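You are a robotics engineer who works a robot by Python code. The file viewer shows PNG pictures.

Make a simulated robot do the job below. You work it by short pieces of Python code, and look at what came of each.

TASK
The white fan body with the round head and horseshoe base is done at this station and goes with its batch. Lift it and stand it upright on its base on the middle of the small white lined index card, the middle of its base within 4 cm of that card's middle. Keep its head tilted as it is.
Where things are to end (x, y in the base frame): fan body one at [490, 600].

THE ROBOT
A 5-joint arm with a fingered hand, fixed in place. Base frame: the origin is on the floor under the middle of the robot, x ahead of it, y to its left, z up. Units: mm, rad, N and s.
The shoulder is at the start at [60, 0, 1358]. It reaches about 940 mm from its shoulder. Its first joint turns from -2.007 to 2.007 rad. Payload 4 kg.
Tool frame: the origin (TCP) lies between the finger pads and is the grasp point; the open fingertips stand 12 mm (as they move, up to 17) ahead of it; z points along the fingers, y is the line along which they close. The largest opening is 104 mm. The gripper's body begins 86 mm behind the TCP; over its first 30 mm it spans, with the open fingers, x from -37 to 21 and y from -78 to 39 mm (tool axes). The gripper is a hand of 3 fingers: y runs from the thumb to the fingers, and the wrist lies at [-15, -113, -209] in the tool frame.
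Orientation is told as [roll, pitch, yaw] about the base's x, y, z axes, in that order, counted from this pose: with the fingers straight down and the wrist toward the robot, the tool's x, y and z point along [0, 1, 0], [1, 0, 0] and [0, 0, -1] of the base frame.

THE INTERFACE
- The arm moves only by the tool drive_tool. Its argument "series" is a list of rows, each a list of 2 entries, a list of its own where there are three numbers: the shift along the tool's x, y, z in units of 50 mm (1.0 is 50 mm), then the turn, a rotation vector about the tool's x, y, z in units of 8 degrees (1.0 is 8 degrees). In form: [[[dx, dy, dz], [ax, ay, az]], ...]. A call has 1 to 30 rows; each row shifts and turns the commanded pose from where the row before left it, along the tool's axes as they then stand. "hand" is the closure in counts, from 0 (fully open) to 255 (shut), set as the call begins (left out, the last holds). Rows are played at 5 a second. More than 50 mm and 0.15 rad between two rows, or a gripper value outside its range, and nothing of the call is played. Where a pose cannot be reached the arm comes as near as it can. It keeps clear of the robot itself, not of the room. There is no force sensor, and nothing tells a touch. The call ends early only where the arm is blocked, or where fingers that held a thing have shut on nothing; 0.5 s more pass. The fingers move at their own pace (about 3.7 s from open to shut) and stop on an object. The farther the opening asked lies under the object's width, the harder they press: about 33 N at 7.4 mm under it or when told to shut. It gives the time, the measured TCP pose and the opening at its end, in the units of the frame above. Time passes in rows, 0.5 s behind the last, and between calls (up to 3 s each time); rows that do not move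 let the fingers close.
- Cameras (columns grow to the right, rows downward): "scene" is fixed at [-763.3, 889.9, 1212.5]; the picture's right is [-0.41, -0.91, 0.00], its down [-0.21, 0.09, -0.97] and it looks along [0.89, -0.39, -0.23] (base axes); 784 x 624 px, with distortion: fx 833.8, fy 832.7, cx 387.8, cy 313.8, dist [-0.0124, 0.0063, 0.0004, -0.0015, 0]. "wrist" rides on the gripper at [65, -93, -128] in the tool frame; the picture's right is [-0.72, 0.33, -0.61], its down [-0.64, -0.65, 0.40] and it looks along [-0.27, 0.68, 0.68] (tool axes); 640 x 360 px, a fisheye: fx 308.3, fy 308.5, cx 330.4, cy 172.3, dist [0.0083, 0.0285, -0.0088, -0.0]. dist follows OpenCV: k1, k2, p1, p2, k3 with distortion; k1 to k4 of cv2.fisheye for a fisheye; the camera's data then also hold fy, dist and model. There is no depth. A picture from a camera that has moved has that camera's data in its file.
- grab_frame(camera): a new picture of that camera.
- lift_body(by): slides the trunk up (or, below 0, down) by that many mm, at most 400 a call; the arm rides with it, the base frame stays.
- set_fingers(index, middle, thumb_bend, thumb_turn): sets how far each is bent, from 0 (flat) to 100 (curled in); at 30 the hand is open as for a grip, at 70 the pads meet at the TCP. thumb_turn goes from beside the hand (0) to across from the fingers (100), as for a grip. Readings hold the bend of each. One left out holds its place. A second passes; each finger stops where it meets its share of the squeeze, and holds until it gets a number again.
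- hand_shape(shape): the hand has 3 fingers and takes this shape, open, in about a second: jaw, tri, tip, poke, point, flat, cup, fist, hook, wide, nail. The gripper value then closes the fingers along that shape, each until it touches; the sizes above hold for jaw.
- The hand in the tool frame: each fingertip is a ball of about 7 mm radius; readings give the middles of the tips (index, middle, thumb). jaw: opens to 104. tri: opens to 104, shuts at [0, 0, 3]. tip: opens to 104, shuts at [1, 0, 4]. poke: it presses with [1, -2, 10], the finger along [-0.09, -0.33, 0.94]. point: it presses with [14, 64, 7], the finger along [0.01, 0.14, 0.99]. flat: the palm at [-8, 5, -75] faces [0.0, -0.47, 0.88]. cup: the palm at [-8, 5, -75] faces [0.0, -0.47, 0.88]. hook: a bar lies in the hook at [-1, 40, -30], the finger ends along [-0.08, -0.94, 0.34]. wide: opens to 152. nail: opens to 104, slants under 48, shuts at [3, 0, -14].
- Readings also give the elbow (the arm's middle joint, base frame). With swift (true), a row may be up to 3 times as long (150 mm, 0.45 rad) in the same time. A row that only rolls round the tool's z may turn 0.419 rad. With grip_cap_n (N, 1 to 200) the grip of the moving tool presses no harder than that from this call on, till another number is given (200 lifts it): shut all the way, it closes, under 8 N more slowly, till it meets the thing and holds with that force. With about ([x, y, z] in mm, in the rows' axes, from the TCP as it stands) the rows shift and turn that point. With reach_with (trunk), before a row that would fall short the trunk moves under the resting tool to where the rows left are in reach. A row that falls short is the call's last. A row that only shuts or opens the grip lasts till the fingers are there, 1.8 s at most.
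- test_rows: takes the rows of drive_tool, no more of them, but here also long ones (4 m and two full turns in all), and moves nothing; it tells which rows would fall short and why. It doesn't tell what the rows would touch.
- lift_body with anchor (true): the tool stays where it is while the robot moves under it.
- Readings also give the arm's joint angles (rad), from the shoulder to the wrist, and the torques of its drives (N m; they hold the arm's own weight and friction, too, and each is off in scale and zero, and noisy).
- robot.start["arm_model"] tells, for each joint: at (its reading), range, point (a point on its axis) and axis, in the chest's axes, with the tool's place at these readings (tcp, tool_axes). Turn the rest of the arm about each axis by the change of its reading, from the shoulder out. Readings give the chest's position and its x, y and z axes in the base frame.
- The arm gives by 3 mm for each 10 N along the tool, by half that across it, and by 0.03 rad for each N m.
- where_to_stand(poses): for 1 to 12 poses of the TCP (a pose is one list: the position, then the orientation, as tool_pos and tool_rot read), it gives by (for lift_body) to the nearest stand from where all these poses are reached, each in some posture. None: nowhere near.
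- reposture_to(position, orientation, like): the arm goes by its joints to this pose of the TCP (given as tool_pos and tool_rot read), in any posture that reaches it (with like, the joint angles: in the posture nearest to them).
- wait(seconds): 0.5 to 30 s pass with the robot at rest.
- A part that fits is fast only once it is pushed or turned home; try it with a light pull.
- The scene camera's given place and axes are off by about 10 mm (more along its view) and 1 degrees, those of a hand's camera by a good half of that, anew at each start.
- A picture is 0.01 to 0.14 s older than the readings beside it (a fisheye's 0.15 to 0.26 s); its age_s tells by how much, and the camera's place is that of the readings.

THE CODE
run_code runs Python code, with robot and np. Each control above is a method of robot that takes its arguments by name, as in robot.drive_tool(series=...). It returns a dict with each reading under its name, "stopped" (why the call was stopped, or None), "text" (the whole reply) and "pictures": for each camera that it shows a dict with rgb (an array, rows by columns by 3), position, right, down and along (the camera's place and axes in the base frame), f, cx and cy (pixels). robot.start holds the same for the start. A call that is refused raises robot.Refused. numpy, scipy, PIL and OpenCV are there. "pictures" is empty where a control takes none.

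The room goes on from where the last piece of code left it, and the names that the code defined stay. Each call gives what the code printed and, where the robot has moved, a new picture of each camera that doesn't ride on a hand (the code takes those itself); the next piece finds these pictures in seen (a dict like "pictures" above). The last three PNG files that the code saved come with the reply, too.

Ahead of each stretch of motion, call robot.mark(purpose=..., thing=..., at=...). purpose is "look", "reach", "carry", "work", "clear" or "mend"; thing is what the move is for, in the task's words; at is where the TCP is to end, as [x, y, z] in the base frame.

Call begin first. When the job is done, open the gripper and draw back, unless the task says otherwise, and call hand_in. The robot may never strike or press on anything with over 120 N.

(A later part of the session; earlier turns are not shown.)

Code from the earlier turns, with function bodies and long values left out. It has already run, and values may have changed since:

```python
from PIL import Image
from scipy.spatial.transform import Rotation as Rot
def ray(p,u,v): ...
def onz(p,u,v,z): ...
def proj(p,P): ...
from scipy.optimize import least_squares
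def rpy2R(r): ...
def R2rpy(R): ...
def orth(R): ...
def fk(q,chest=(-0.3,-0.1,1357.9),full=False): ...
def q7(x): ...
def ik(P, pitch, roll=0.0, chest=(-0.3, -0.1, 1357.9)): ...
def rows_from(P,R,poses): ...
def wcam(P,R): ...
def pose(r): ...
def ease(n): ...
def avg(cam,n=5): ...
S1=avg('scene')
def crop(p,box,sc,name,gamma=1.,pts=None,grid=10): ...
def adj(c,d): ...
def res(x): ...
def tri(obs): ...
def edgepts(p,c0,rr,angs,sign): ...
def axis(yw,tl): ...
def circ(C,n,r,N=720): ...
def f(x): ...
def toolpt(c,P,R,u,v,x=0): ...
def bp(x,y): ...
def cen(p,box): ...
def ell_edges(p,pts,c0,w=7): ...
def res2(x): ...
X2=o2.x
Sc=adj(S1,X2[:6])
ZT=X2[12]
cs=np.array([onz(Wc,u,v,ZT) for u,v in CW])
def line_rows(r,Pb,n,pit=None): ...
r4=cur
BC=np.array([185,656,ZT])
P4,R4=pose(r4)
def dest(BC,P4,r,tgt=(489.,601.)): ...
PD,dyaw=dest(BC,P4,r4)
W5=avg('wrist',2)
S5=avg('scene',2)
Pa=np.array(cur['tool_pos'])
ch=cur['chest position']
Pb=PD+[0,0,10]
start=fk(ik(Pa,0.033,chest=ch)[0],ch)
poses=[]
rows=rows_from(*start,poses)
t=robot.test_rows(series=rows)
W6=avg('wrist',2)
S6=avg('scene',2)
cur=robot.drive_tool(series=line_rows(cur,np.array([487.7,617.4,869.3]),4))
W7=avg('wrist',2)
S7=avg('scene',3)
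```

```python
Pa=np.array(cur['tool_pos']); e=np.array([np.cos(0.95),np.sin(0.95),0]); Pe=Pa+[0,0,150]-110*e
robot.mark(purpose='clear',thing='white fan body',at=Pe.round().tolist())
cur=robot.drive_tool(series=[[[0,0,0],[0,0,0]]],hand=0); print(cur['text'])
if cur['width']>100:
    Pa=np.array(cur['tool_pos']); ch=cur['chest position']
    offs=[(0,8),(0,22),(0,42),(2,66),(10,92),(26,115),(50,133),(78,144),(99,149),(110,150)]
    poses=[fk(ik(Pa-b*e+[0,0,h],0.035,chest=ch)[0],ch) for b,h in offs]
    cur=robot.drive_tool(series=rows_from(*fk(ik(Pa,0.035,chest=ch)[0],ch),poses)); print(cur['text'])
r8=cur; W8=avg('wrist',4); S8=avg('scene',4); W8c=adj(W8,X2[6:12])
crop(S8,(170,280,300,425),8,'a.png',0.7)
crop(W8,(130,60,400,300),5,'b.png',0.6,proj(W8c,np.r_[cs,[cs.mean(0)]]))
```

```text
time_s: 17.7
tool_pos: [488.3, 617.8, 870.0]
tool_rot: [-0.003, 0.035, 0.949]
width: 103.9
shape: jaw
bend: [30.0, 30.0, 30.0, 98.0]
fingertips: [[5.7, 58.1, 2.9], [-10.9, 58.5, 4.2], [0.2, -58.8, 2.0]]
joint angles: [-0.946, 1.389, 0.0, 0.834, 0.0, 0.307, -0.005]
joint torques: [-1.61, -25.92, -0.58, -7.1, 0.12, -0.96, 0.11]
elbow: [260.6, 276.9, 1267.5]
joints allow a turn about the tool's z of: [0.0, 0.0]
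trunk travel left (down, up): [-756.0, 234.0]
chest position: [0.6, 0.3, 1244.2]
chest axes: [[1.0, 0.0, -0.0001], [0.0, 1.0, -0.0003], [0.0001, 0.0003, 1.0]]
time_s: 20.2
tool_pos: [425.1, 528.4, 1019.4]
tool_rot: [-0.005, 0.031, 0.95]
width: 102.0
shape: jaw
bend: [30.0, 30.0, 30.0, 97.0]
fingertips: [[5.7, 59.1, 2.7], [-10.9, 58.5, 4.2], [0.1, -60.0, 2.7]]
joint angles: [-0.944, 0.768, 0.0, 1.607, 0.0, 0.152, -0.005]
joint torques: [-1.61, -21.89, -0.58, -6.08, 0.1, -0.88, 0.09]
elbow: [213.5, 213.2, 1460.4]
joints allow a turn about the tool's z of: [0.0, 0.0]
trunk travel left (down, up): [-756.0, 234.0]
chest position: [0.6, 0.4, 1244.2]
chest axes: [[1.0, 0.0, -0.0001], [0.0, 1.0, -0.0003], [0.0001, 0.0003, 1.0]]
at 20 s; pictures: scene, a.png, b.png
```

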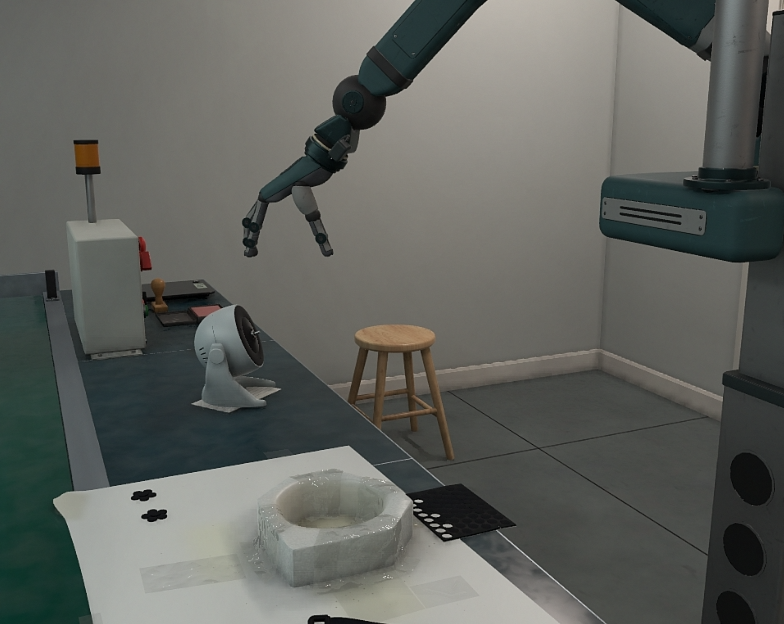

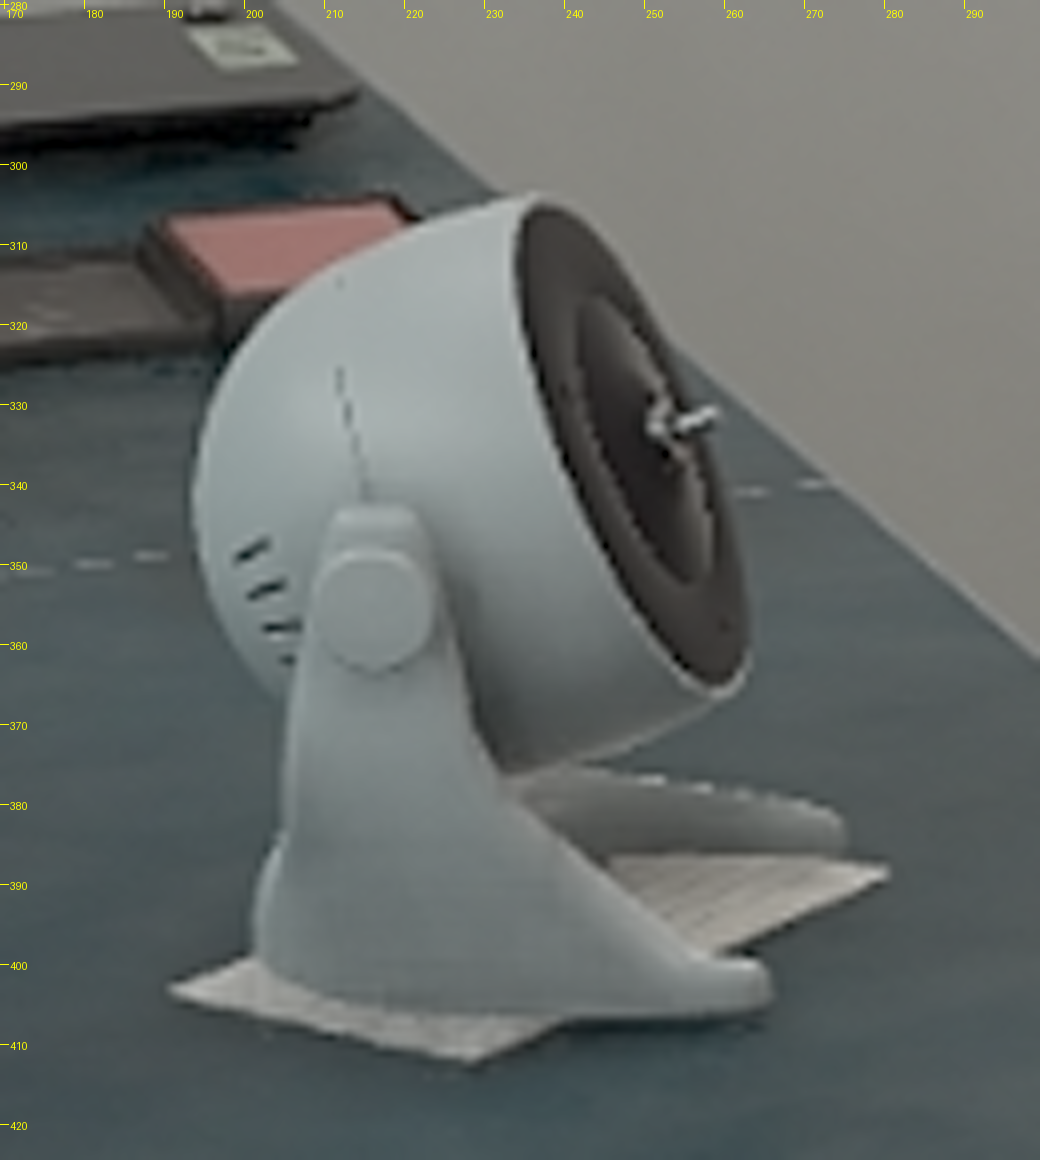

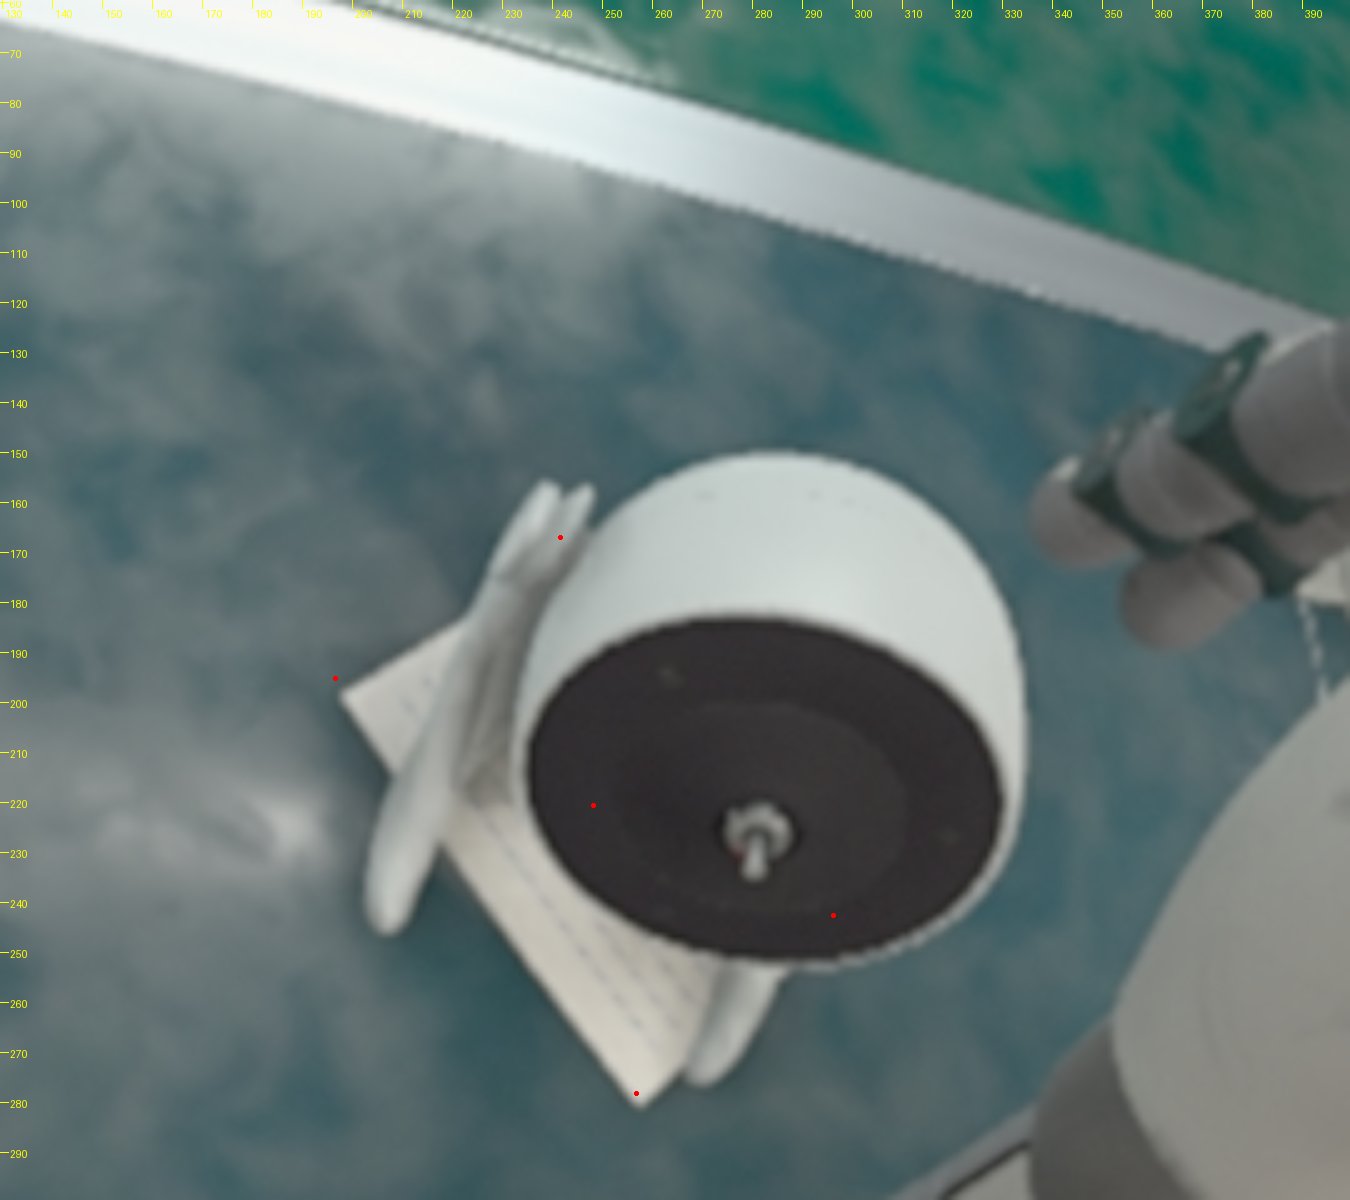

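```python
a=np.radians(np.arange(0,360,10)); th=np.radians(8)
pp=np.array([282.5,217.5])+np.c_[47.7*np.cos(a),34.3*np.sin(a)]@np.array([[np.cos(th),np.sin(th)],[-np.sin(th),np.cos(th)]])
d8=ell_edges(W8,pp,pp.mean(0),3)
def f8(x):
    C=x[:3];n=axis(x[3],x[4]);r=[]
    for u,v in d8:
        d=ray(W8c,u,v);Y=W8c['position']+d*((C-W8c['position'])@n)/(d@n); r.append(np.linalg.norm(Y-C)-50)
    w=C-Sc['position']; up=np.cross(n,w); up/=np.linalg.norm(up); up*=np.sign(up[2])
    q=proj(Sc,[C+50*up,C-50*up]); r+=list((q[1]-q[0])-np.array([260-236,365-305.2]))
    return np.array(r)
o8=least_squares(f8,[478,578,878,-0.43,0.39]); print(o8.x[:3],np.degrees(o8.x[3:]),np.abs(o8.fun).max())
lt=onz(W8c,207,245.5,ZT+2); rt=onz(W8c,270,275.5,ZT+2); v=(rt-lt)/np.linalg.norm(rt-lt)
print('base middle',(lt+rt)/2+53*np.array([-v[1],v[0],0]))
c1=onz(W8c,197.3,198.5,ZT);c2=onz(W8c,257.5,281.3,ZT); v=(c2-c1)/np.linalg.norm(c2-c1); print('card middle',(c1+c2)/2+38*np.array([-v[1],v[0],0]),np.linalg.norm(c2-c1))
df=np.abs(S8['rgbf']-S1['rgbf']).mean(2); Image.fromarray(np.clip(df*6,0,255).astype(np.uint8)).save('a.png')
```

```text
[480.526 575.031 879.717] [-25.235  22.1  ] 0.5752169375056155
base middle [492.554 595.217 780.924]
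card middle [486.415 596.071 778.924] 129.90151588578632
at 20 s; pictures: a.png
```

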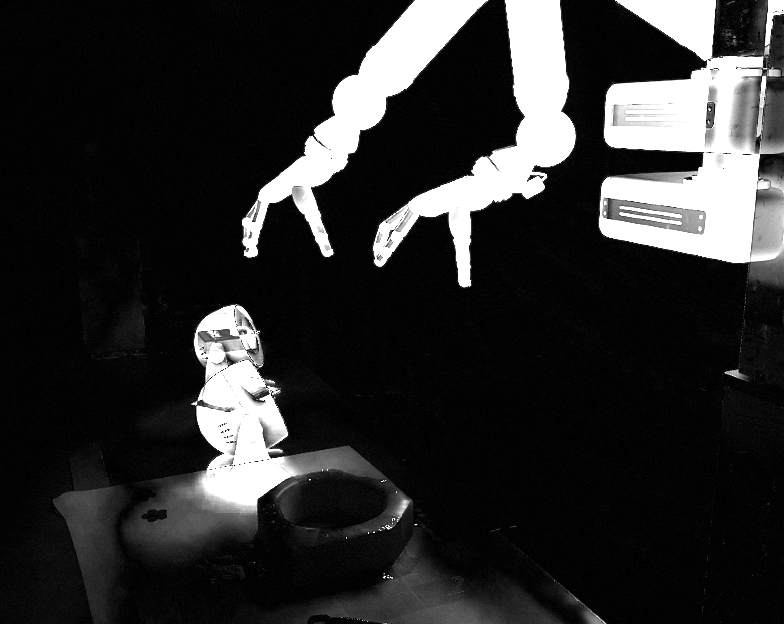

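Request:
hand_in()

```text
Handed in.
```

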